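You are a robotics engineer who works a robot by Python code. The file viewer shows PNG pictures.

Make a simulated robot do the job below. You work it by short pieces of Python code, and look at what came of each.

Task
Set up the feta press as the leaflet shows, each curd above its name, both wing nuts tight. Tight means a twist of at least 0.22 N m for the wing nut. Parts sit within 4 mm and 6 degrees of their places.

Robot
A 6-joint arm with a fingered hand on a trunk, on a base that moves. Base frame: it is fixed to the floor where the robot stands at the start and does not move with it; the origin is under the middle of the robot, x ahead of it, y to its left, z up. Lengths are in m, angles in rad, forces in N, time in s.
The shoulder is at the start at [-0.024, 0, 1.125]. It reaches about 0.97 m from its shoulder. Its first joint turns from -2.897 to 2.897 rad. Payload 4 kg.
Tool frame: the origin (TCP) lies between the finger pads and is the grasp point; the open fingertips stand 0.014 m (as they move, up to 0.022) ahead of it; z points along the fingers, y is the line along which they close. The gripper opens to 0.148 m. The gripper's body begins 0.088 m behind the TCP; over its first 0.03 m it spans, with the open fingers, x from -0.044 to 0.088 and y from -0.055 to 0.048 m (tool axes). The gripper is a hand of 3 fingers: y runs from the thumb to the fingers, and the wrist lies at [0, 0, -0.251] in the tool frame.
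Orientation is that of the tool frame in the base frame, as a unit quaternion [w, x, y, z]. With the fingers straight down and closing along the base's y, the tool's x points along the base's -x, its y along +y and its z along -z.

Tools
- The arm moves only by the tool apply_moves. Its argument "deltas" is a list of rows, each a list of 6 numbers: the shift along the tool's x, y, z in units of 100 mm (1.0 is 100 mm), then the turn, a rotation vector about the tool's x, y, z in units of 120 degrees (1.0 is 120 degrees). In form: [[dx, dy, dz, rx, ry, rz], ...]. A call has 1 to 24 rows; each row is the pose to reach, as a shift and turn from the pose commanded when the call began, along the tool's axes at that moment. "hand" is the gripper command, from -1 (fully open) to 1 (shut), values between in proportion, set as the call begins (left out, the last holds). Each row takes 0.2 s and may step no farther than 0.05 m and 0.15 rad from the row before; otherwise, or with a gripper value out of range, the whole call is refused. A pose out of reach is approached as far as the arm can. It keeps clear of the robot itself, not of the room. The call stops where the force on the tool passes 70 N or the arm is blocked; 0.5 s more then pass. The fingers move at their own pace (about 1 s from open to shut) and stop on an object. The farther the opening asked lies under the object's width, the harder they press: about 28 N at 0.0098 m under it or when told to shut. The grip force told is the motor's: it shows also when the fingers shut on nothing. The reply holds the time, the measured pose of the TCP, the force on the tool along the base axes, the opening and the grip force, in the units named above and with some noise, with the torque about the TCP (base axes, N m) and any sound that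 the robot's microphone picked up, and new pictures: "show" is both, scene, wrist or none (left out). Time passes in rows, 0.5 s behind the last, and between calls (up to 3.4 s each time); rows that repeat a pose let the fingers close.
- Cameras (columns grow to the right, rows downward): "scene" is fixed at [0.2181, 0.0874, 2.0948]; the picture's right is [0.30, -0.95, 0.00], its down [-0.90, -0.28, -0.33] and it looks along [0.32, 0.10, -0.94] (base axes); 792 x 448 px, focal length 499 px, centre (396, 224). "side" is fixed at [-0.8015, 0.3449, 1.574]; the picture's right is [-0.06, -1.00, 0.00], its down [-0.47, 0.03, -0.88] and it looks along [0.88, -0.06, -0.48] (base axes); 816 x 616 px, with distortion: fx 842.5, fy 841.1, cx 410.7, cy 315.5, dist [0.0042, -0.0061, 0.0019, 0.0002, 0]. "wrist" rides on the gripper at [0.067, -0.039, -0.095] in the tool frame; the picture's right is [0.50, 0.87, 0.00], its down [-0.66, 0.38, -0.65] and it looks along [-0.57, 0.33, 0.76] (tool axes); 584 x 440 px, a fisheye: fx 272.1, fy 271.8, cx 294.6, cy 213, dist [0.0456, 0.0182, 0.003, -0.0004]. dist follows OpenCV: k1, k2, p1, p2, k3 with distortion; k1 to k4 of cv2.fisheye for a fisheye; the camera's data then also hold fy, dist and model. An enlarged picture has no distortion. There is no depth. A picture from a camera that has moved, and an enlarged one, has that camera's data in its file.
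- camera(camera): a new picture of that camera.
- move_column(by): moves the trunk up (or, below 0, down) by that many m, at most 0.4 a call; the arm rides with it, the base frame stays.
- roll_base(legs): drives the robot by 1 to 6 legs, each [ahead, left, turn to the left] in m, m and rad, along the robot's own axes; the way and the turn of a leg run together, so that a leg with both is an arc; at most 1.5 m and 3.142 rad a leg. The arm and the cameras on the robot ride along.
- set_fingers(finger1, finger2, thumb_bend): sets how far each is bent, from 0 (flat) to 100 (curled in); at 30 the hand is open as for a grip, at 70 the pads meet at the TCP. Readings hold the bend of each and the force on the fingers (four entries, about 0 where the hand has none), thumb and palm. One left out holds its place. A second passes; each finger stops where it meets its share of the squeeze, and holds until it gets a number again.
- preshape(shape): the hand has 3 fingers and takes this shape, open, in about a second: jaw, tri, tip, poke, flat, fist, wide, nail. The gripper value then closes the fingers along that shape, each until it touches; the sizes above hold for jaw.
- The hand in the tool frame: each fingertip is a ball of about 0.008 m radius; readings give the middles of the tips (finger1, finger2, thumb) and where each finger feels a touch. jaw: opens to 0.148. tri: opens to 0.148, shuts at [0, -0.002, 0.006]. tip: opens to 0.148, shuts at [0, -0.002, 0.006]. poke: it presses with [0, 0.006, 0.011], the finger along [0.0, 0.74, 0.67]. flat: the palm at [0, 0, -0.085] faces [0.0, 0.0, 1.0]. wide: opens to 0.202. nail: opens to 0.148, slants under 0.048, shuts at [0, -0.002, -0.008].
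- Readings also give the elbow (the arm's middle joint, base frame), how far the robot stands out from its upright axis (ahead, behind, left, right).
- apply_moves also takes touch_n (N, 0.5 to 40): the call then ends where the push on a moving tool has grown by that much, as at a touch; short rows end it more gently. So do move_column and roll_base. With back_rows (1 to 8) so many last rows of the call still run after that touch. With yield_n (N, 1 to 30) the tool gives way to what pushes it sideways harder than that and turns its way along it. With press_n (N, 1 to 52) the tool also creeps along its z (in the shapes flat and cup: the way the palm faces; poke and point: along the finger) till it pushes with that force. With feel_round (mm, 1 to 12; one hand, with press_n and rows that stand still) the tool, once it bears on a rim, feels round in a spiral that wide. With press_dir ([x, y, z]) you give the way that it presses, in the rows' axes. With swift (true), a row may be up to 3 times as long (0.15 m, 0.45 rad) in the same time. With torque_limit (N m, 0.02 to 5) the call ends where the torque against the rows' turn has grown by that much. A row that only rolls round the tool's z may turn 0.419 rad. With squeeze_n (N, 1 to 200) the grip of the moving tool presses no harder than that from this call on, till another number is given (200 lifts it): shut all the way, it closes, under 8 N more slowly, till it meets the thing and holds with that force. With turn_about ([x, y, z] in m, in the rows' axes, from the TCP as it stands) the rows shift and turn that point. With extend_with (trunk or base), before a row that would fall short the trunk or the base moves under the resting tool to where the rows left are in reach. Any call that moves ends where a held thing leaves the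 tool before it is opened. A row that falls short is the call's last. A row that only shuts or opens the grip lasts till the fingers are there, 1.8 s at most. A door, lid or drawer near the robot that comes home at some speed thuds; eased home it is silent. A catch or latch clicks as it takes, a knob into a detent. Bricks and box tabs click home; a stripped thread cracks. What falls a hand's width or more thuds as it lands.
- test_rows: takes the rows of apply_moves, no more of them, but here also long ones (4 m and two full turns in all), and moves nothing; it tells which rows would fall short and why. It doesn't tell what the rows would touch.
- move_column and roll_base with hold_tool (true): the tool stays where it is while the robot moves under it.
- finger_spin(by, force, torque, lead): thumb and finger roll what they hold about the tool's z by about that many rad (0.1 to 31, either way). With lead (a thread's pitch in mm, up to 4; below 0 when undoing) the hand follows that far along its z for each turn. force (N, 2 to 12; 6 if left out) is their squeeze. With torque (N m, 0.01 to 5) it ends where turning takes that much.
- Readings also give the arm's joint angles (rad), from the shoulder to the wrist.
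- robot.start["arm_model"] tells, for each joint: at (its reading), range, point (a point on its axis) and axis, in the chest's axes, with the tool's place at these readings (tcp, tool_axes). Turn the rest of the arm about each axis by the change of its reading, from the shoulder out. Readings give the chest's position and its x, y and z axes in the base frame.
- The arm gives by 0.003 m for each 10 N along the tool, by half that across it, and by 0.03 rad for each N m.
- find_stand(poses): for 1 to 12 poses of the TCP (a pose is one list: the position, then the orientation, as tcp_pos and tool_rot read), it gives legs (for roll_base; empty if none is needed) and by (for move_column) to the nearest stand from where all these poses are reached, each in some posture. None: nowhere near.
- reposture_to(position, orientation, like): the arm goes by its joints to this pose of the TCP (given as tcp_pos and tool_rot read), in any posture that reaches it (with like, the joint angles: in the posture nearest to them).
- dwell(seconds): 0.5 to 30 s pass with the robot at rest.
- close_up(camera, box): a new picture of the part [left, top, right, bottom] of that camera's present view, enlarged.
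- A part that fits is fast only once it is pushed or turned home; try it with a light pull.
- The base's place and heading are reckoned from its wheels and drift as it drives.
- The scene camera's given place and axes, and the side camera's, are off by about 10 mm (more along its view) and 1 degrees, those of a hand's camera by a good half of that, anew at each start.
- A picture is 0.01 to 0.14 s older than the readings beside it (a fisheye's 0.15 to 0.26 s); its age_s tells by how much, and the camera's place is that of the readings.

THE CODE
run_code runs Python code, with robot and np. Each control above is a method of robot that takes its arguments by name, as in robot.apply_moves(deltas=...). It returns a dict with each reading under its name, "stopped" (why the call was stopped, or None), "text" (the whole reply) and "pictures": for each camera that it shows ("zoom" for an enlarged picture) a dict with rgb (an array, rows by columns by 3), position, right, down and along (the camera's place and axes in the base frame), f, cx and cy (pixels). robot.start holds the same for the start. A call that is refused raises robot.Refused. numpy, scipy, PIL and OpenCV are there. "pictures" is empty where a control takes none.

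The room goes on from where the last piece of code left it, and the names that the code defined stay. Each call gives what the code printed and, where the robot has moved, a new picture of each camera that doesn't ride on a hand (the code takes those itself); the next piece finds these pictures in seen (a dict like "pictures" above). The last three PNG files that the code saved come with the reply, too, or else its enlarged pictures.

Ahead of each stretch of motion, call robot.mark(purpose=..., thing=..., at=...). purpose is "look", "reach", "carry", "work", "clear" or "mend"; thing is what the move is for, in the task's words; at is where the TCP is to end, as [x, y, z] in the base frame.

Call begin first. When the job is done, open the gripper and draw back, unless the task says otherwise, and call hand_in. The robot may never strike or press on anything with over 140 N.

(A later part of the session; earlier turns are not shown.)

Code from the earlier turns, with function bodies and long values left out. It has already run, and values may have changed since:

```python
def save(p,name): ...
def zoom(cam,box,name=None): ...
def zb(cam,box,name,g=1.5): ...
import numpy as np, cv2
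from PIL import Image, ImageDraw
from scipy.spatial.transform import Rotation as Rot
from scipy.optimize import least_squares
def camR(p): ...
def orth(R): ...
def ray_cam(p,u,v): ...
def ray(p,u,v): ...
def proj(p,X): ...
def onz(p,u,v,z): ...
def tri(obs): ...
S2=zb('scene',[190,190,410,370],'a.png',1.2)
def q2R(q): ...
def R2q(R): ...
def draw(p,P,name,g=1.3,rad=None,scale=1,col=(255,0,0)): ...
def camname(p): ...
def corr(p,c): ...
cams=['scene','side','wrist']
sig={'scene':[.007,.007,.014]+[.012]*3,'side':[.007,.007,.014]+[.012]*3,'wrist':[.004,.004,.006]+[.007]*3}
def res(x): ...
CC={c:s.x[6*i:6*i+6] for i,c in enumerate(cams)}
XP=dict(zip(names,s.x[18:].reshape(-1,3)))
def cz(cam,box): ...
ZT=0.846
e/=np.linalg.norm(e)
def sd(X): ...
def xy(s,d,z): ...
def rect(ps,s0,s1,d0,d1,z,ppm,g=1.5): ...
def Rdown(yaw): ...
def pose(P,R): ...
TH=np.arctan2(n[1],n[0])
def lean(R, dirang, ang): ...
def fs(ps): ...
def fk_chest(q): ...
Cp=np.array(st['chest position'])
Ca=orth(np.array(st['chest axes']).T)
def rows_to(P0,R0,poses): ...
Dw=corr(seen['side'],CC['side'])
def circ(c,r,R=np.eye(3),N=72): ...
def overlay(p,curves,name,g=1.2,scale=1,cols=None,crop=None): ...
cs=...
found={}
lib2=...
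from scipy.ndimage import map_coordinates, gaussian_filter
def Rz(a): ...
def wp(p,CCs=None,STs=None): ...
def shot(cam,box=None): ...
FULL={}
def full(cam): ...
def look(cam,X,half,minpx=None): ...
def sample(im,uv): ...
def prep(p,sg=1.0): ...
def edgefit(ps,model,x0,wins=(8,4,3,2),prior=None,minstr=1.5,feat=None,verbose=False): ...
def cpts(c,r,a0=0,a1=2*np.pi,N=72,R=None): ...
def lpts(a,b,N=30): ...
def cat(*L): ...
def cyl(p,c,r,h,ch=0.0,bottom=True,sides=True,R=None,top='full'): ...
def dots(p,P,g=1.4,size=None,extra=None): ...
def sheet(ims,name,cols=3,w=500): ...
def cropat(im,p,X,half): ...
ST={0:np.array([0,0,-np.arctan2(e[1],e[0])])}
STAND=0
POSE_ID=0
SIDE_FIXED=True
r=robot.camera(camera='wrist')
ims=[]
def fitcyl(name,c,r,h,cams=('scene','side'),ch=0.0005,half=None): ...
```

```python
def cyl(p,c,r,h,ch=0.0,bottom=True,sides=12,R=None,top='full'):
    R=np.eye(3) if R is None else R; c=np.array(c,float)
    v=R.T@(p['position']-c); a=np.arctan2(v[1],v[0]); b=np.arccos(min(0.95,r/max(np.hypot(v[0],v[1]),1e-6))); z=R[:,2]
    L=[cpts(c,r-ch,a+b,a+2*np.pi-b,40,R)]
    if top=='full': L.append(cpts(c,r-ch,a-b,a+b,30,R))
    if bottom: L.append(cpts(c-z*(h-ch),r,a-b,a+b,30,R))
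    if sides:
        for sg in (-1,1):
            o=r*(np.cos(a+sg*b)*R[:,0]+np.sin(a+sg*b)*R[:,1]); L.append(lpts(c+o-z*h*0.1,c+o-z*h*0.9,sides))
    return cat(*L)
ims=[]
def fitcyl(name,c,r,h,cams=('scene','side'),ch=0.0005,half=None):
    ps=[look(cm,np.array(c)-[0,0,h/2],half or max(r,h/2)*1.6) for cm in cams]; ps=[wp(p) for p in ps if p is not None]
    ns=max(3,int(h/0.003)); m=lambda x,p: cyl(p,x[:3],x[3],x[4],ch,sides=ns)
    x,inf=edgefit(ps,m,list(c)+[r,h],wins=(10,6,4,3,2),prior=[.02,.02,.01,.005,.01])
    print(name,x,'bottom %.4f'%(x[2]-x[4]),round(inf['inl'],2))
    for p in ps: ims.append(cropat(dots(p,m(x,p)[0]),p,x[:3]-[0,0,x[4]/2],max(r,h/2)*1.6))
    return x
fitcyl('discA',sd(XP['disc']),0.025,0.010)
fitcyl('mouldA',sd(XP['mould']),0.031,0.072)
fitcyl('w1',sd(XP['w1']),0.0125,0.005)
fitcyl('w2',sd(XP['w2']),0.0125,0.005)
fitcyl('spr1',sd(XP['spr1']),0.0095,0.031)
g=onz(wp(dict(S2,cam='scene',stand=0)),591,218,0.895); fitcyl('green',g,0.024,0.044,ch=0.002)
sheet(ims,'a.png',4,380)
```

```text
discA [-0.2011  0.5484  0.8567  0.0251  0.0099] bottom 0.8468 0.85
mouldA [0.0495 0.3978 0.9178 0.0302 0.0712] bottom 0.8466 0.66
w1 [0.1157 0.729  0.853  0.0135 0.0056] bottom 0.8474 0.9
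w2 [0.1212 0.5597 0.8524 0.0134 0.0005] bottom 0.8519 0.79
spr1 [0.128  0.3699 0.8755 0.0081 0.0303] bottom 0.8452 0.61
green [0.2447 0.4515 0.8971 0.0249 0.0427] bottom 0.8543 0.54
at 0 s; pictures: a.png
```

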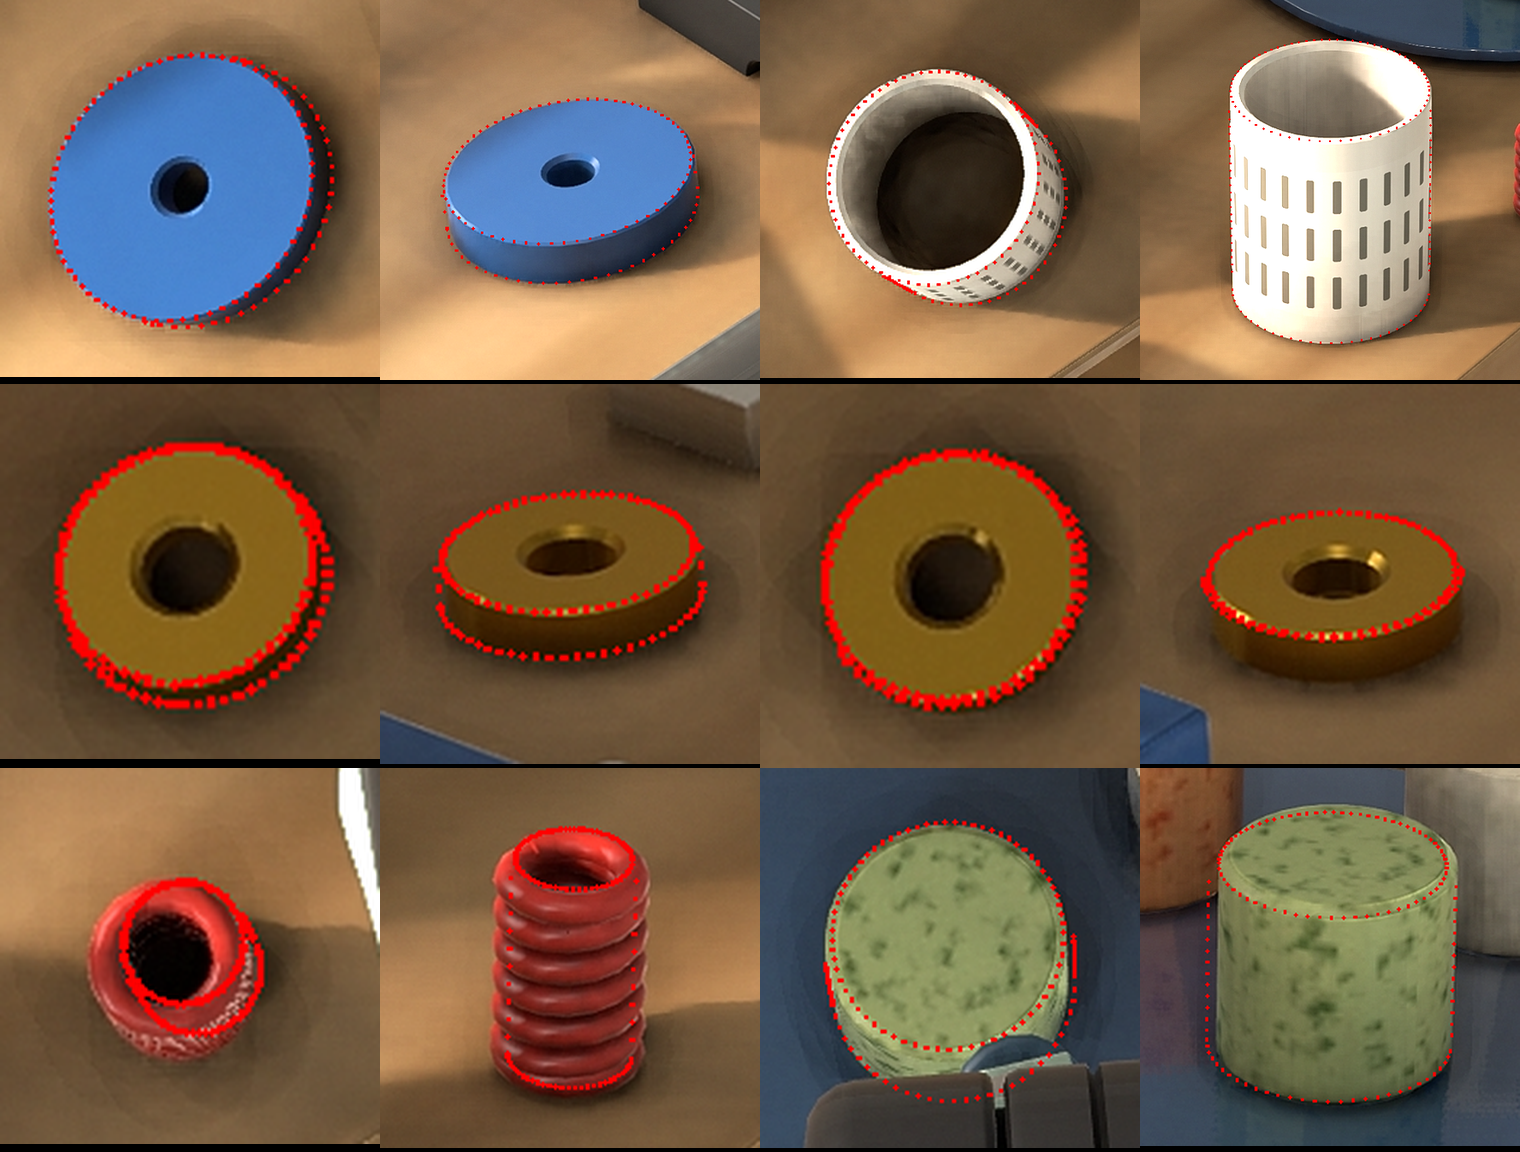

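```python
S0w=wp(full('scene'))
def fromrect(px,py,z):
    P=np.array([px/1100-0.5,1.1-py/1100,ZT+0.005]); o=S0w['position']; return o+(P-o)*(z-o[2])/(P[2]-o[2])
LM={'al1':(fromrect(657,482,.854),.0045),'al2':(fromrect(871,483,.854),.0045),'al3':(fromrect(729,390,.854),.0045),'al4':(fromrect(943,391,.854),.0045),
'gR':(fromrect(1001,548,.860),.005),'gP':(fromrect(702,708,.860),.005),'bk1':(fromrect(401,570,.863),.0045),'bk2':(fromrect(391,642,.863),.0045),
'wh1':(fromrect(117,580,.875),.0045),'wh2':(fromrect(117,654,.875),.0045),
'barL':(fromrect(1144,600,.862),.0045),'barR':(fromrect(1456,602,.862),.0045),
'discA':(fromrect(327,604,.857),.0247),'discB':(fromrect(1405,719,.857),.0247),'discC':(fromrect(1465,211,.857),.0247),
'w1':(fromrect(677,407,.853),.013),'w2':(fromrect(683,593,.853),.013),
'pFL':(sd(XP['pinFL']),.003),'pFR':(sd(XP['pinFR']),.003),'pR':(sd(XP['pinR']),.003),'pBR':(sd(XP['pinBR']),.003),'pL':(fromrect(1031,708,.8856),.003),'pBL':(fromrect(1083,655,.8856),.003)}
LM={k:[np.array(v[0]),v[1]] for k,v in LM.items()}
def coarse(p,P,T,rng,step=1.0,sign=0):
    uv=proj(p,P); t=proj(p,P+1e-4*T)-uv; t/=np.linalg.norm(t,axis=1)[:,None]; nr=np.c_[-t[:,1],t[:,0]]
    if sign: nr*=np.sign(np.sum(nr*(uv-uv.mean(0)),1))[:,None]
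    im=prep(p); g=np.arange(-rng,rng+.01,step); sh=np.stack(np.meshgrid(g,g),-1).reshape(-1,2)
    U=uv[None]+sh[:,None]; D=sample(im,U+1.5*step*nr)-sample(im,U-1.5*step*nr)
    sc=(np.sqrt(np.linalg.norm(D,axis=-1)) if not sign else np.sqrt(np.clip(sign*D.mean(-1),0,None))).mean(1)
    j=np.argmax(sc*(1-0.1*np.sum(sh**2,1)/rng**2)); return sh[j],sc[j]
def findcirc(p,c,r,search=0.004,sign=0,rfree=0.0003,a0=0,a1=2*np.pi):
    c=np.array(c,float); ppm=np.linalg.norm(proj(p,c+0.001*np.array(p['right']))-proj(p,c))*1000
    rng=search*ppm; sh,sc=coarse(p,*cpts(c,r,a0,a1,48),rng,max(0.7,rng/20),sign)
    c1=onz(p,*(proj(p,c)+sh),c[2])
    x,inf=edgefit([p],lambda x,p:cpts([x[0],x[1],c[2]],x[2],a0,a1),[c1[0],c1[1],r],wins=(max(3,rng/8),2.5,2),prior=[.01,.01,rfree/3])
    return np.array([x[0],x[1],c[2]]),x[2],inf['inl']
OBS=[]
def strip(p): return {k:v for k,v in p.items() if k not in('rgb','_g')}
def observe(cam,names,search=0.004,fn='a.png'):
    out=[]; ims=[]
    for k in names:
        c,r=LM[k]; raw=look(cam,c,max(r*1.5,0.012)+search,minpx=30 if cam=='wrist' else None)
        if raw is None: continue
        p=wp(raw); u,v=proj(p,c); H,W=p['rgb'].shape[:2]
        if not(8<u<W-8 and 8<v<H-8): continue
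        sign=-1 if k[0]=='p' else (1 if r<0.006 else 0)
        c1,r1,q=findcirc(p,c,r,search,sign)
        out.append(dict(k=k,p=strip(raw),uv=proj(p,c1),q=q,dx=c1-c))
        im=cropat(dots(p,cpts(c1,r1,N=16)[0],g=1.3),p,c1,max(r*1.5,0.011)).resize((190,190),Image.LANCZOS)
        ImageDraw.Draw(im).text((2,2),'%s %.2f r%.1f\n%.1f %.1f'%(k,q,r1*1e3,*((c1-c)[:2]*1e3)),fill=(0,255,255)); ims.append(im)
    if ims and fn: sheet(ims,fn,8,190)
    return out
o1=observe('scene',list(LM),fn='a.png'); o2=observe('side',list(LM),fn='b.png'); o3=observe('wrist',list(LM),fn='c.png')
```

```text
at 0 s; pictures: a.png, b.png, c.png
```

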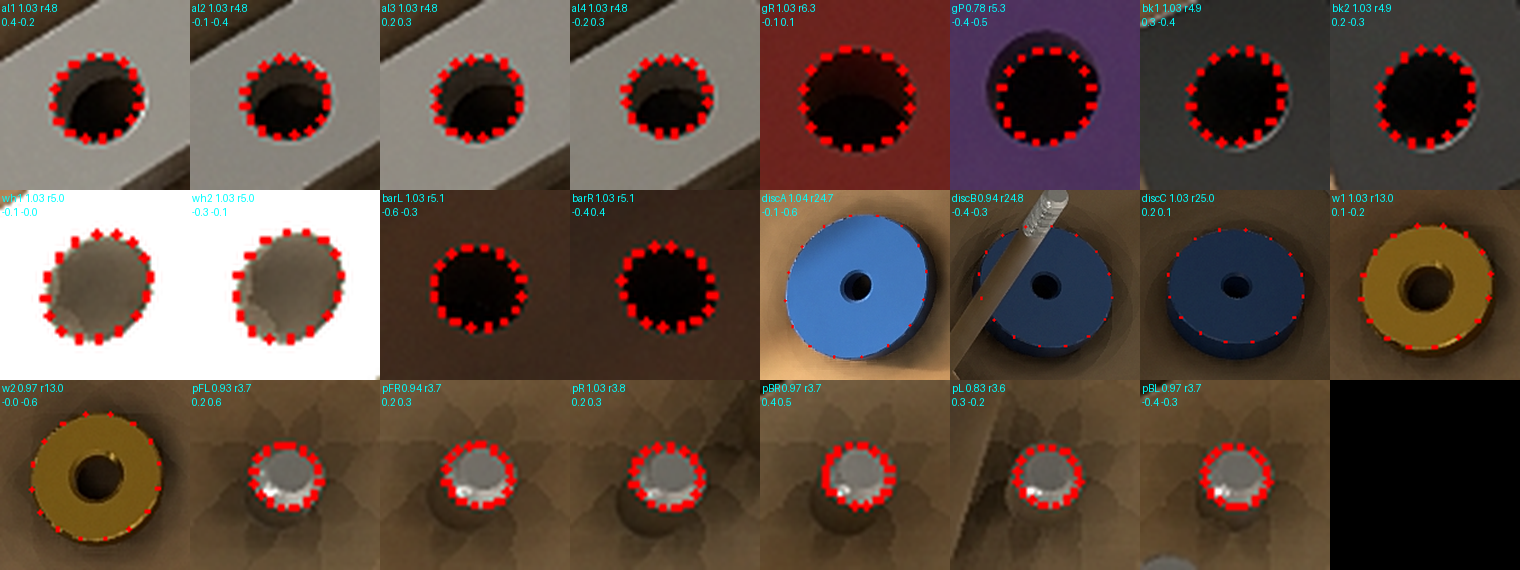

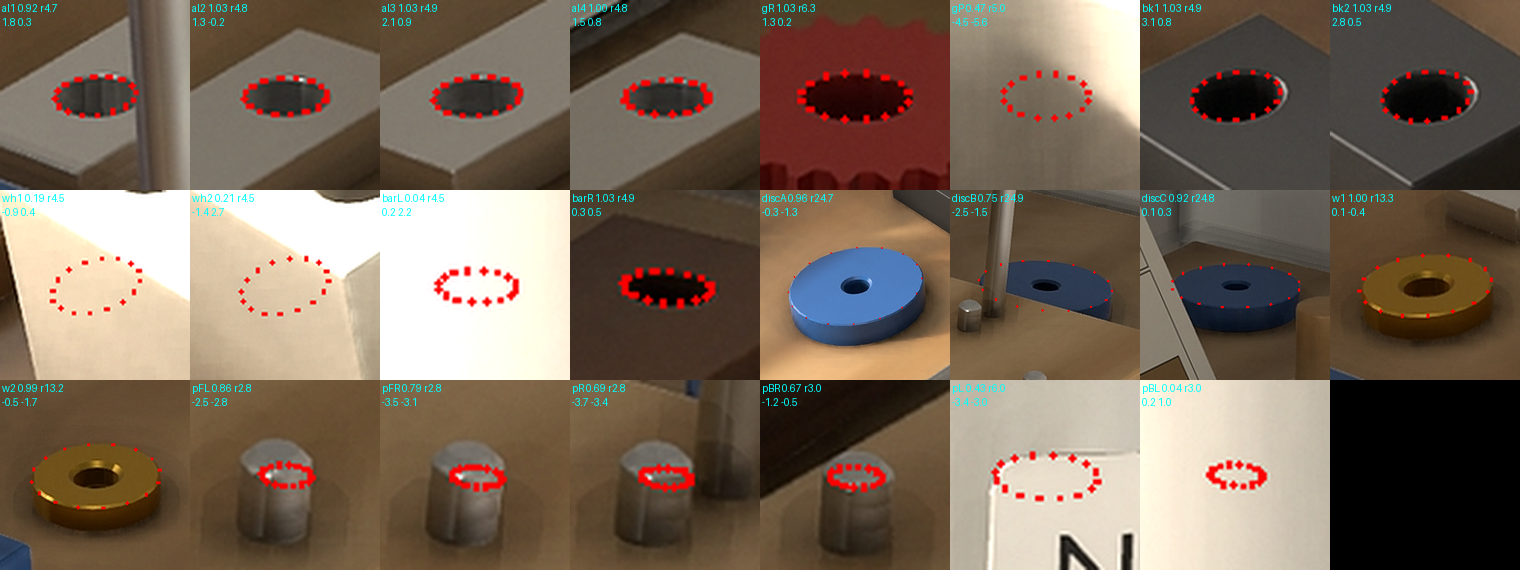

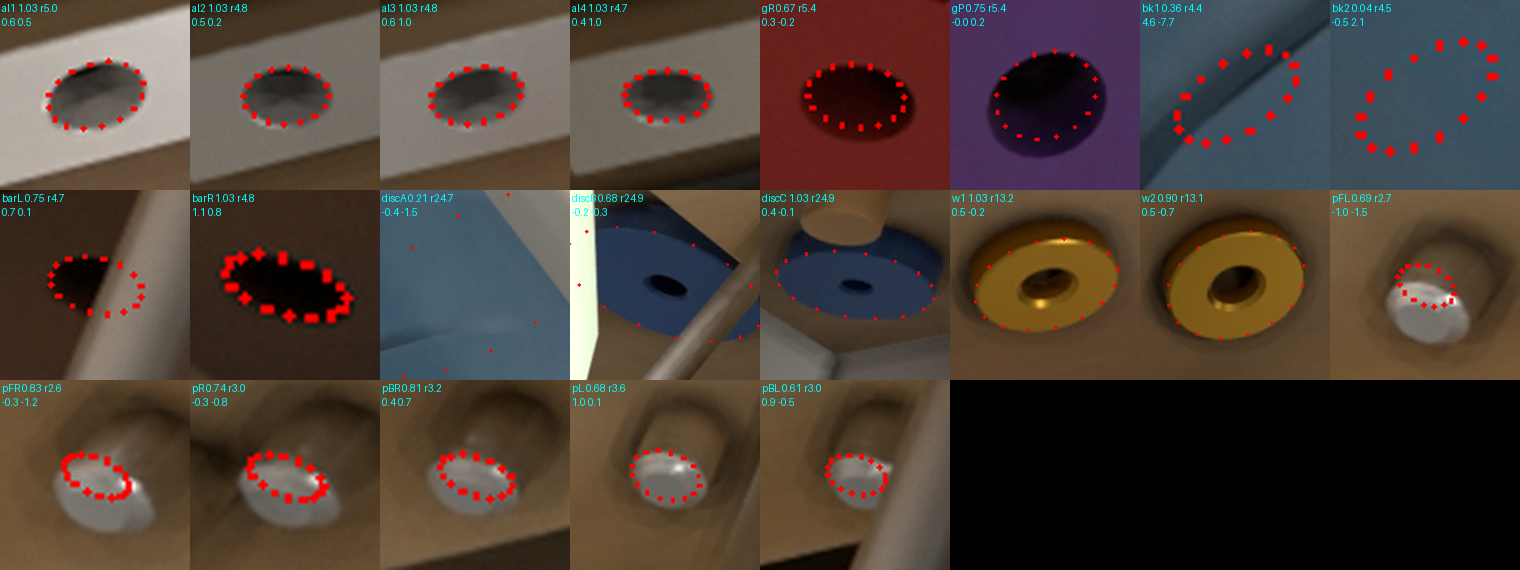

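```python
for k in LM:
    if k in('gR','gP'): LM[k][1]=0.0063
    elif k[:2] in('al','bk','wh'): LM[k][1]=0.0049
    elif k[:3]=='bar': LM[k][1]=0.005
    elif k[0]=='p': LM[k][1]=0.0038
    elif k[0]=='w': LM[k][1]=0.0131
    elif k[0]=='d': LM[k][1]=0.0248
del LM['wh1'],LM['wh2']
o1=observe('scene',list(LM),fn=None); o2=observe('side',[k for k in LM if k[0]!='p'],fn=None); o3=observe('wrist',list(LM),fn='c.png')
OBS=[o for o in o1+o2+o3 if o['q']>0.88]; print(len(OBS))
SAME=[['al1','al2','al3','al4'],['bk1','bk2'],['barL','barR'],['discA','discB','discC'],['w1','w2'],['pFL','pFR','pR','pBR','pL','pBL'],['gR','gP']]
ZREL={'discA':0.0098,'w1':0.0058}
ZTOUCH=[]   # (z of the table, sigma)
EXTRA=[]
def BA(verbose=True):
    global CC,ST,ZT,PN
    ks=sorted({o['k'] for o in OBS}); sts=[s for s in ST if s!=0]; pz=sorted({(o['p']['cam'],o['p']['pose']) for o in OBS if o['p']['cam']!='side'})
    x0=np.r_[np.concatenate([CC[c] for c in cams]),np.concatenate([ST[s] for s in sts]+[[]]),np.zeros(6*len(pz)),np.concatenate([LM[k][0] for k in ks]),ZT]
    i1=18; i2=i1+3*len(sts); i3=i2+6*len(pz)
    grp={}
    for o in OBS: grp.setdefault((o['p']['cam'],o['p']['pose'] if o['p']['cam']!='side' else 0),[]).append(o)
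    G=[]
    for key,L in grp.items():
        D=np.array([ray_cam(o['p'],*o['uv']) for o in L]); G.append((key,L[0]['p'],D,[ks.index(o['k']) for o in L],L))
    def un(x):
        return {c:x[6*i:6*i+6] for i,c in enumerate(cams)},{0:ST[0],**{s:x[i1+3*i:i1+3*i+3] for i,s in enumerate(sts)}},x[i2:i3].reshape(-1,6),x[i3:-1].reshape(-1,3)
    def f(x,detail=False):
        C,S,N,X=un(x); r=[]; det=[]
        for key,p,D,idx,L in G:
            c=C[key[0]]+(N[pz.index(key)] if key in pz else 0)
            q=wp(p,{key[0]:c},S); V=(X[idx]-q['position'])@camR(q); dist=np.linalg.norm(V,axis=1)[:,None]
            err=V-D*dist; r.append((err/(0.00015+0.0001*dist)).ravel()); det+=list(zip(L,np.linalg.norm(err,axis=1)))
        if detail: return det
        for c in cams: r.append(C[c]/sig[c])
        r.append((N/np.array([.0003]*3+[.0007]*3)).ravel())
        for s in sts: r.append((S[s]-ST[0])/[.05,.05,.05])
        for g in SAME:
            z=np.array([X[ks.index(k),2] for k in g if k in ks])
            if len(z)>1: r.append((z-z.mean())/0.0002)
        for k,h in ZREL.items():
            if k in ks: r.append([(X[ks.index(k),2]-h-x[-1])/0.0003])
        for z,sg in ZTOUCH: r.append([(x[-1]-z)/sg])
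        for fn in EXTRA: r.append(fn(C,S))
        r.append(((X-x0[i3:-1].reshape(-1,3))/0.02).ravel())
        return np.concatenate(r)
    s=least_squares(f,x0,loss='soft_l1',f_scale=2.0,x_scale=1e-3,max_nfev=40)
    CC,ST,N,X=un(s.x); ZT=s.x[-1]; PN=dict(zip(pz,N))
    for k,v in zip(ks,X): LM[k][0]=v
    det=f(s.x,True); sd_=np.sqrt(np.diag(np.linalg.inv(s.jac.T@s.jac)))
    if verbose:
        for i,c in enumerate(cams): print(c,CC[c]*1e3,'+-',np.round(sd_[6*i:6*i+6]*1e3,1))
        for s_ in sts: print('stand',s_,ST[s_]-ST[0])
        print('ZT %.4f +- %.4f; median err %.2f mm'%(ZT,sd_[-1],1e3*np.median([d[1] for d in det])),[(d[0]['k'],d[0]['p']['cam'],d[0]['p']['pose'],round(d[1]*1e3,1)) for d in det if d[1]>0.0007])
BA()
for k in LM: print(k,LM[k][0])
```

```text
44
scene [ 1.5042 -1.2672  6.4784 -8.2409  8.3422  1.5698] +- [5.  4.8 8.1 3.8 4.1 4. ]
side [  2.4247   2.7162 -18.6055   2.2894  -3.1722  -2.3214] +- [ 5.   3.2 10.2  1.2  3.5  2.9]
wrist [ 0.1967  0.3286  7.9292  3.1998 -1.9028  3.9005] +- [2.6 2.7 4.1 2.1 2.8 3.3]
ZT 0.8491 +- 0.0035; median err 0.04 mm []
al1 [0.0966 0.6593 0.857 ]
al2 [0.2905 0.6584 0.857 ]
al3 [0.1617 0.7433 0.857 ]
al4 [0.3556 0.7427 0.857 ]
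gR [0.4072 0.5981 0.8633]
gP [0.1372 0.4539 0.8633]
bk1 [-0.1338  0.5758  0.8673]
bk2 [-0.1428  0.511   0.8673]
barL [0.5352 0.5503 0.8654]
barR [0.8165 0.5495 0.8654]
discA [-0.203   0.5473  0.859 ]
discB [0.7741 0.4445 0.859 ]
discC [0.8283 0.9054 0.859 ]
w1 [0.1143 0.7285 0.8548]
w2 [0.12   0.5588 0.8548]
pFL [0.4662 0.3958 0.8888]
pFR [0.6285 0.3836 0.8888]
pR [0.6739 0.4304 0.8888]
pBR [0.636  0.4831 0.8888]
pL [0.4282 0.4486 0.8888]
pBL [0.4735 0.495  0.8888]
at 0 s; pictures: c.png
```

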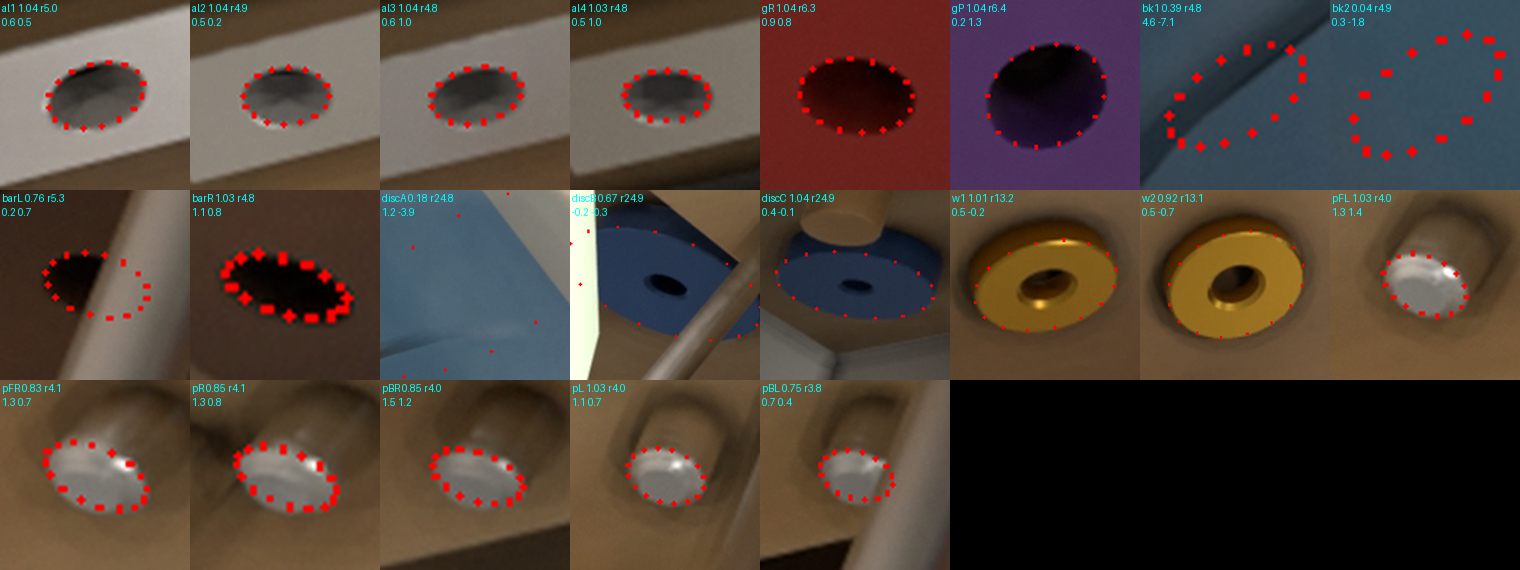

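```python
def show(p,g=1.4): return Image.fromarray(np.clip(np.asarray(p['rgb']).astype(float)*g,0,255).astype(np.uint8))
ims=[]
fA=fitcyl('folA disc',[0.365,0.686,0.859],0.025,0.010,cams=('side','wrist'),half=0.05)
pf=wp(look('side',[0.365,0.686,0.875],0.04)); pfs=wp(look('scene',[0.365,0.686,0.875],0.04))
pn=wp(look('scene',[0.705,0.61,0.86],0.04)); pnw=wp(look('wrist',[0.705,0.61,0.86],0.05,minpx=25))
pr=wp(look('wrist',[0.41,0.45,1.04],0.03,minpx=25)); prs=wp(look('side',[0.69,0.43,1.04],0.03))
sheet([show(pf),show(pfs),show(pn),show(pnw,1.8),show(pr),show(prs)],'a.png',3,520)
sheet(ims,'b.png',4,380)
zb('side',[520,20,620,220],'c.png',1.3)
```

```text
folA disc [0.3652 0.6877 0.8586 0.0253 0.0081] bottom 0.8505 0.8
at 0 s; pictures: a.png, b.png, c.png
```

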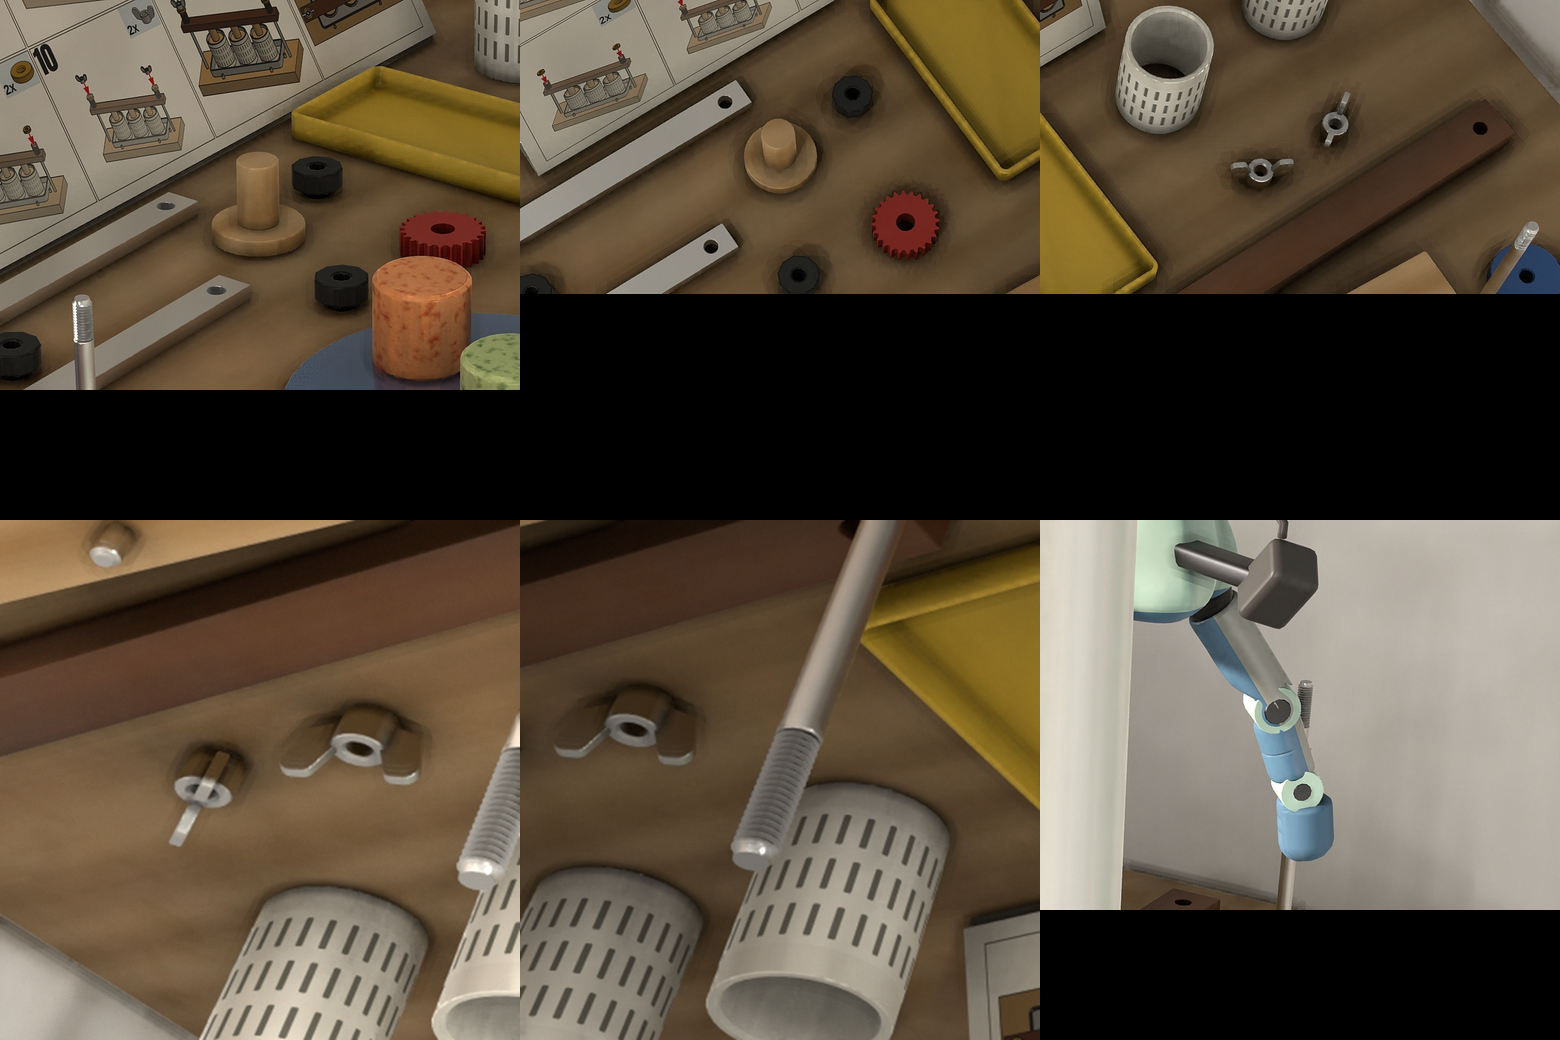

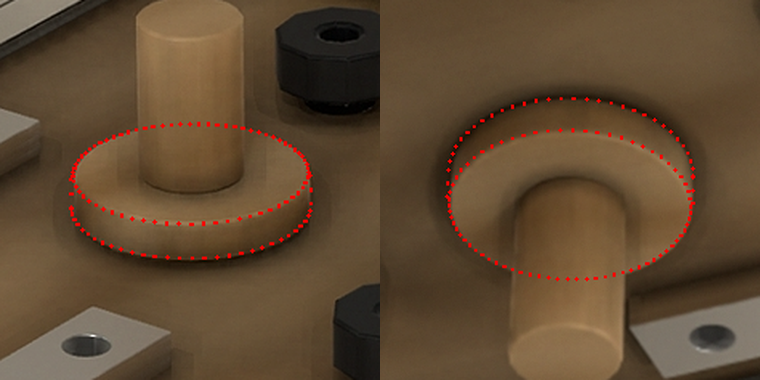

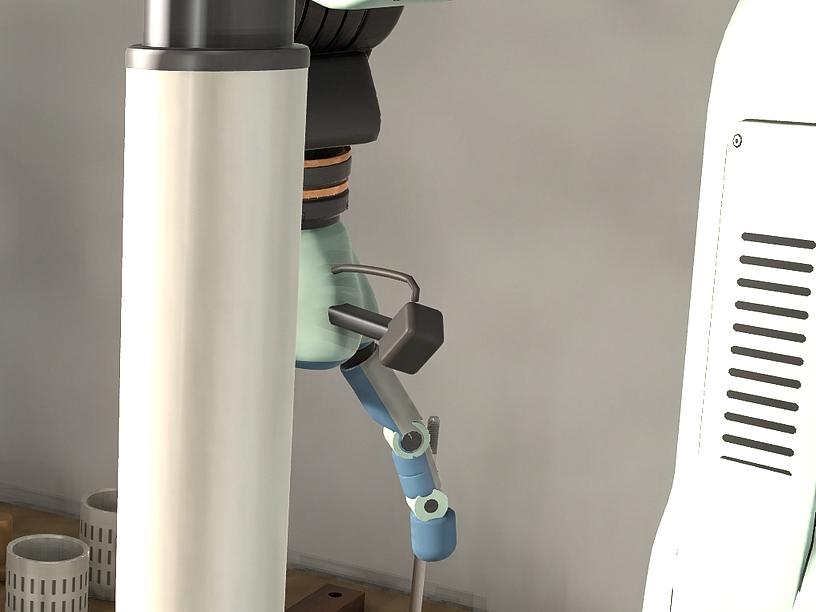

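```python
lib3 = r'''
from scipy.spatial.transform import Slerp
def o2w(P,R=None):
    s=ST[STAND]; Q=Rz(s[2]); P=Q@np.array(P,float)+[s[0],s[1],0]
    return P if R is None else (P,Q@R)
def w2o(P,R=None):
    s=ST[STAND]; Q=Rz(-s[2]); P=Q@(np.array(P,float)-[s[0],s[1],0])
    return P if R is None else (P,Q@R)
def Rd(yaw_deg): return Rdown(np.radians(yaw_deg))
def yawof(R): return np.degrees(np.arctan2(R[1,1],R[0,1]))
def tiltof(R): return np.degrees(R[:2,2])
LOG=[]
def took(r,quiet=False):
    global LAST,POSE_ID
    LAST=r; POSE_ID+=1; LOG.append({k:v for k,v in r.items() if k not in('pictures','text')})
    if not quiet: state()
    return r
def meas(): return o2w(LAST['tcp_pos'],q2R(LAST['tool_rot']))
def cmd(): return o2w(*CMD)
def state():
    P,R=meas(); r=LAST
    print('t%.0f'%r['t'],'tcp',P,'yaw %.1f'%yawof(R),'tilt',np.round(tiltof(R),1),'F',np.round(Rz(ST[STAND][2])@np.array(r['wrist_force']),1),'M',np.round(Rz(ST[STAND][2])@np.array(r['moment']),2),'w',r['width'],'grip',r['finger_force'],'q',np.round(r['joint angles'],2)[[0,1,3,4,5,6]],'STOP: %s'%r['stopped'] if r['stopped'] else '', ('SOUND '+str([l for l in r['text'].split('\n') if 'sound' in l.lower() or 'hear' in l.lower()])) if ('sound' in r['text'].lower() or 'hear' in r['text'].lower()) else '')
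def mark(purpose,thing,at): robot.mark(purpose=purpose,thing=thing,at=[round(float(v),4) for v in w2o(at)])
def plan(wps,v=0.22,w=0.62,acc=0.6,blend=0.04,vend=None):
    """wps: list of (P,R or None) in the table frame -> list of poses, one per 0.2 s"""
    P0,R0=cmd(); Ps=[P0]; Rs=[R0]
    for P,R in wps: Ps.append(np.array(P,float)); Rs.append(Rs[-1] if R is None else R)
    dp=[]; dr=[]
    for i in range(len(Ps)-1):
        rv=Rot.from_matrix(Rs[i+1]@Rs[i].T).as_rotvec(); L=max(np.linalg.norm(Ps[i+1]-Ps[i]),np.linalg.norm(rv)*v/w,1e-4); N=max(2,int(L/0.002))
        for k in range(N): dp.append(Ps[i]+(Ps[i+1]-Ps[i])*k/N); dr.append(Rot.from_rotvec(rv*k/N).as_matrix()@Rs[i])
    dp.append(Ps[-1]); dr.append(Rs[-1]); dp=np.array(dp); dr=np.array(dr); M=len(dp); hb=int(blend/0.002)
    if len(wps)>1 and hb>0:
        sp=np.array([dp[i-min(hb,i,M-1-i):i+min(hb,i,M-1-i)+1].mean(0) for i in range(M)])
        dr=np.array([orth(dr[i-min(hb,i,M-1-i):i+min(hb,i,M-1-i)+1].mean(0)) for i in range(M)]); dp=sp
    RR=Rot.from_matrix(dr); ds=np.maximum(np.maximum(np.linalg.norm(np.diff(dp,axis=0),axis=1),(RR[1:]*RR[:-1].inv()).magnitude()*v/w),1e-7)
    s=np.r_[0,np.cumsum(ds)]; sm=(s[1:]+s[:-1])/2; vel=np.minimum(v,np.minimum(np.sqrt(2*acc*sm)+0.01,np.sqrt(2*acc*(s[-1]-sm))+0.01))
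    t=np.r_[0,np.cumsum(ds/vel)]; K=max(1,int(np.ceil(t[-1]/0.2))); tt=np.minimum(np.arange(1,K+1)*t[-1]/K,t[-1]); sl=Slerp(t,RR)
    return [(np.array([np.interp(a,t,dp[:,j]) for j in range(3)]),sl(a).as_matrix()) for a in tt]
def rows_w(poses): return [[float(a) for a in r] for r in rows_to(*cmd(),poses)]
def test(poses):
    step=int(np.ceil(len(poses)/24)); ps=poses[::-1][::step][::-1]
    return robot.test_rows(deltas=rows_w(ps))['text'].split('\n')[0]
def run(poses,quiet=False,**kw):
    global CMD
    while poses:
        part,poses=poses[:24],poses[24:]
        r=robot.apply_moves(deltas=rows_w(part),**kw)
        if r['stopped'] or 'press_n' in kw or 'yield_n' in kw:
            CMD=(np.array(r['tcp_pos']),q2R(r['tool_rot']) if 'yield_n' in kw else w2o(*part[-1])[1])
        else: CMD=w2o(*part[-1])
        took(r,quiet or (bool(poses) and not r['stopped']))
        if r['stopped']: break
    return r
def go(wps,v=0.22,w=0.62,acc=0.6,blend=0.04,hold=0,check=True,**kw):
    ps=plan(wps,v,w,acc,blend); ps+=[ps[-1]]*hold
    if check:
        t=test(ps)
        if 'every row' not in t: print('NOT RUN:',t); raise RuntimeError('unreachable')
    return run(ps,**kw)
def H(width): return float(np.clip(1-2*width/0.148,-1,1))
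def basepose():
    x,y,h=LAST['robot x, y, heading']; P=o2w([x,y,0]); return np.array([P[0],P[1],h+ST[STAND][2]])
def drive(s,d,head_deg=90,**kw):
    global STAND,CMD
    b=basepose(); th=np.radians(head_deg)-b[2]; dl=(Rz(-b[2])@[s-b[0],d-b[1],0])[:2]
    if abs(th)>1e-3: dl=np.linalg.solve(np.array([[np.sin(th),np.cos(th)-1],[1-np.cos(th),np.sin(th)]])/th,dl)
    r=robot.roll_base(legs=[[float(dl[0]),float(dl[1]),float(th)]],**kw)
    ST[STAND+1]=ST[STAND].copy(); STAND+=1; CMD=(np.array(r['tcp_pos']),q2R(r['tool_rot'])); took(r); print('base',basepose()); return r
'''
open('lib3.py','w').write(lib3); exec(lib3)
LAST=robot.start; CMD=(np.array(LAST['tcp_pos']),q2R(LAST['tool_rot']))
state(); print(basepose())
mark('reach','tray',[0.125,0.465,1.153])
r=drive(0.24,0.14,90)
print(r['text'])
print({k:v for k,v in r['pictures']['scene'].items() if k!='rgb'})
```

```text
t0 tcp [0.1817 0.293  1.1526] yaw 128.6 tilt [0. 0.] F [-0.7 -0.3  0.1] M [-0.01 -0.02  0.  ] w 0.1475 grip 0.1 q [-0.35 -0.13  1.97 -0.05  1.18 -1.2 ]  
[-0.0018  0.0013  0.6742]
t3 tcp [0.1353 0.465  1.1508] yaw 178.0 tilt [ 0.1 -0.1] F [-0.3 -0.5 -0.2] M [0.01 0.01 0.05] w 0.1475 grip 0.0 q [-0.35 -0.13  1.97 -0.05  1.18 -1.2 ]  
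base [0.2412 0.1331 1.5372]
t: 3.0
tcp_pos: [0.3957, 0.2792, 1.1508]
tool_rot: [0.0, -0.418, 0.908, -0.001]
wrist_force: [-0.5, -0.2, -0.2]
moment: [0.01, 0.0, 0.05]
width: 0.1475
finger_force: 0.0
shape: jaw
bend: [30.0, 30.0, 30.0]
finger forces: [0.1, 0.0, 0.1, 0.0, 0.1, 0.1]
fingertips: [[0.0701, 0.041, 0.005], [-0.071, 0.0412, 0.0064], [0.0004, -0.082, 0.006]]
joint angles: [-0.354, -0.134, 0.0, 1.972, -0.051, 1.178, -1.199]
elbow: [0.2843, -0.0381, 1.5008]
trunk travel left (down, up): [-0.275, 0.042]
robot x, y, heading: [0.2716, -0.0463, 0.864]
stands out: [0.409, 0.278, 0.333, 0.26]
chest position: [0.2366, -0.0859, 1.1294]
chest axes: [[0.6433, 0.7541, -0.1325], [-0.7608, 0.649, 0.0001], [0.0861, 0.1007, 0.9912]]
{'position': array([0.2181, 0.0874, 2.0948]), 'right': array([ 0.301 , -0.9536,  0.    ]), 'down': array([-0.8992, -0.2838, -0.333 ]), 'along': array([ 0.3176,  0.1002, -0.9429]), 'f': 499.4, 'cx': 396.0, 'cy': 224.0, 'age_s': 0.039}
at 3 s; pictures: scene, side
```

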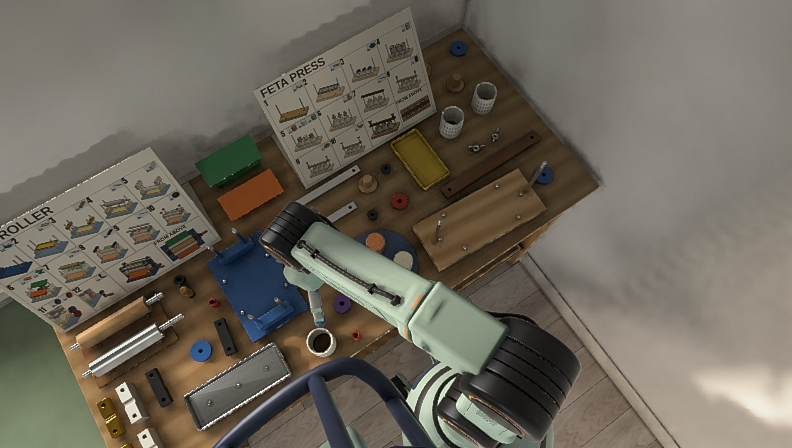

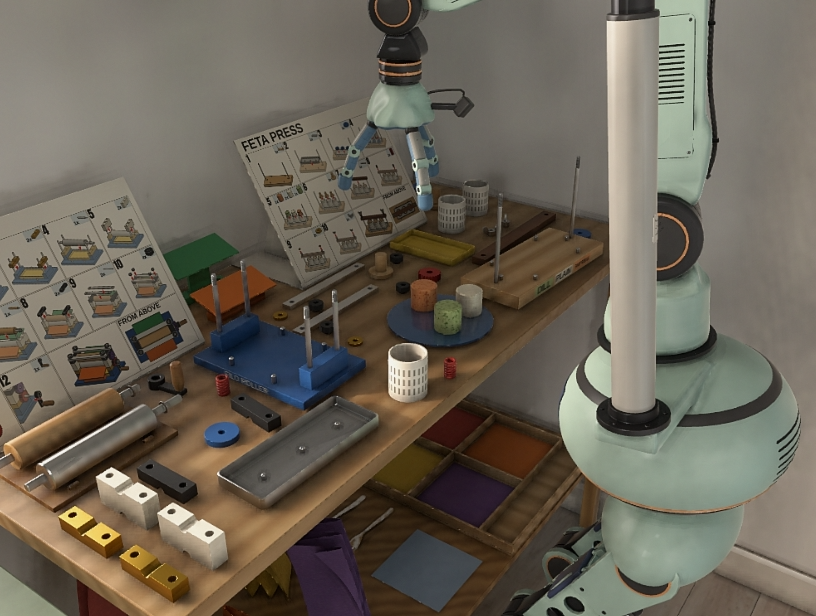

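```python
def shot(cam,box=None):
    if box is None: p=robot.camera(camera=cam)['pictures'][cam]
    else: p=robot.close_up(camera=cam,box=[float(b) for b in box])['pictures']['zoom']
    p=dict(p); p['cam']=cam; p['stand']=STAND if cam=='wrist' else 0; p['pose']=POSE_ID if cam=='wrist' else 0
    return p
o=observe('wrist',list(LM),search=0.012,fn='b.png')
show(full('wrist'),1.2).resize((1168,880),Image.LANCZOS).save('a.png')
zb('side',[320,0,500,220],'c.png',1.3)
```

```text
at 3 s; pictures: b.png, a.png, c.png
```

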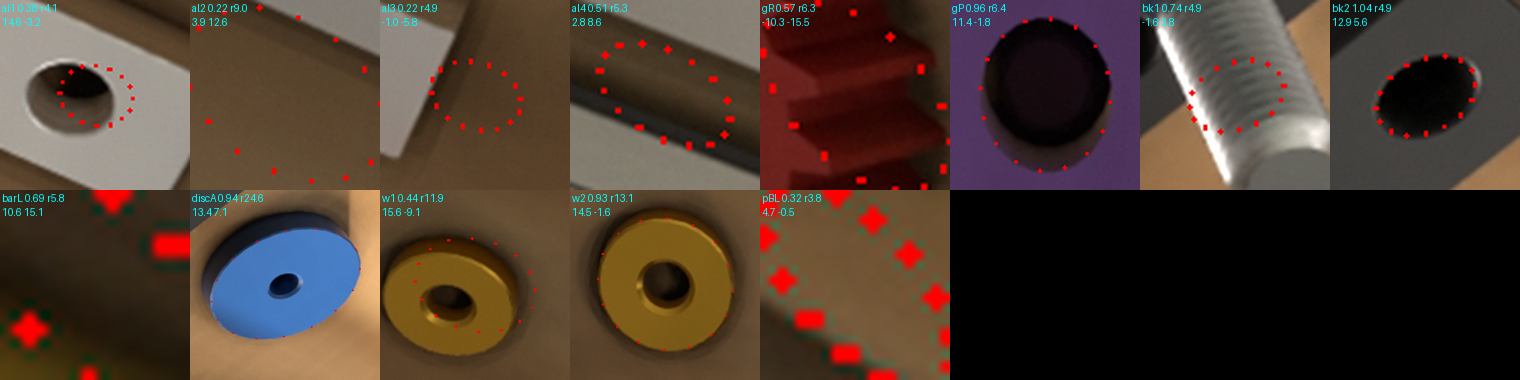

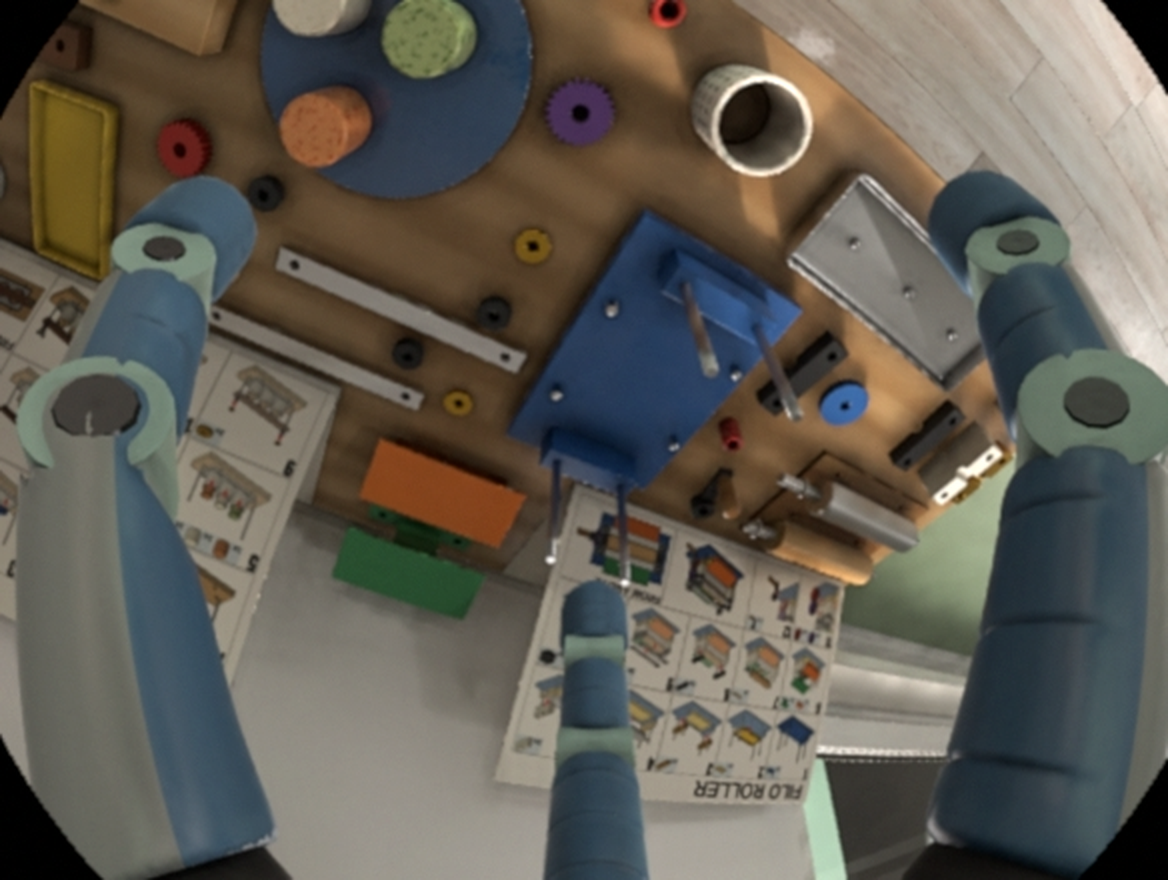

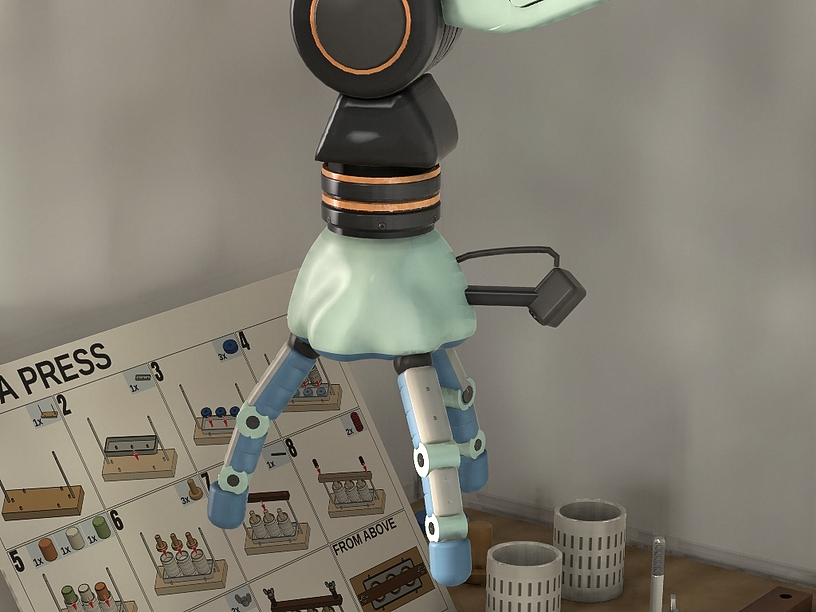

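```python
def shiftstand(pairs):
    """pairs: (seen position, true position) in the table frame"""
    A=np.array([a[:2] for a,b in pairs]); B=np.array([b[:2] for a,b in pairs]); a0=A.mean(0); b0=B.mean(0); M=(A-a0).T@(B-b0)
    th=np.arctan2(M[0,1]-M[1,0],M[0,0]+M[1,1]); Q=Rz(th)[:2,:2]; s=ST[STAND]
    ST[STAND]=np.r_[Q@(s[:2]-a0)+b0,s[2]+th]; print('stand turned %.2f deg, shifted'%np.degrees(th),(b0-a0)*1e3,'res',np.round(np.linalg.norm((A-a0)@Q.T+b0-B,axis=1)*1e3,1))
shiftstand([(LM[x['k']][0]+x['dx'],LM[x['k']][0]) for x in o if x['k'] in('gP','bk2','discA','w2')])
o=observe('wrist',list(LM),search=0.004,fn='b.png')
def good(o,q=0.88,dx=0.004): return [x for x in o if x['q']>q and np.linalg.norm(x['dx'])<dx]
print([x['k'] for x in good(o)])
```

```text
stand turned 1.53 deg, shifted [-13.0456  -2.3356] res [0.2 0.1 0.5 0.4]
['al1', 'al2', 'al3', 'al4', 'gR', 'gP', 'bk1', 'bk2', 'barL', 'w1']
at 3 s; pictures: b.png
```

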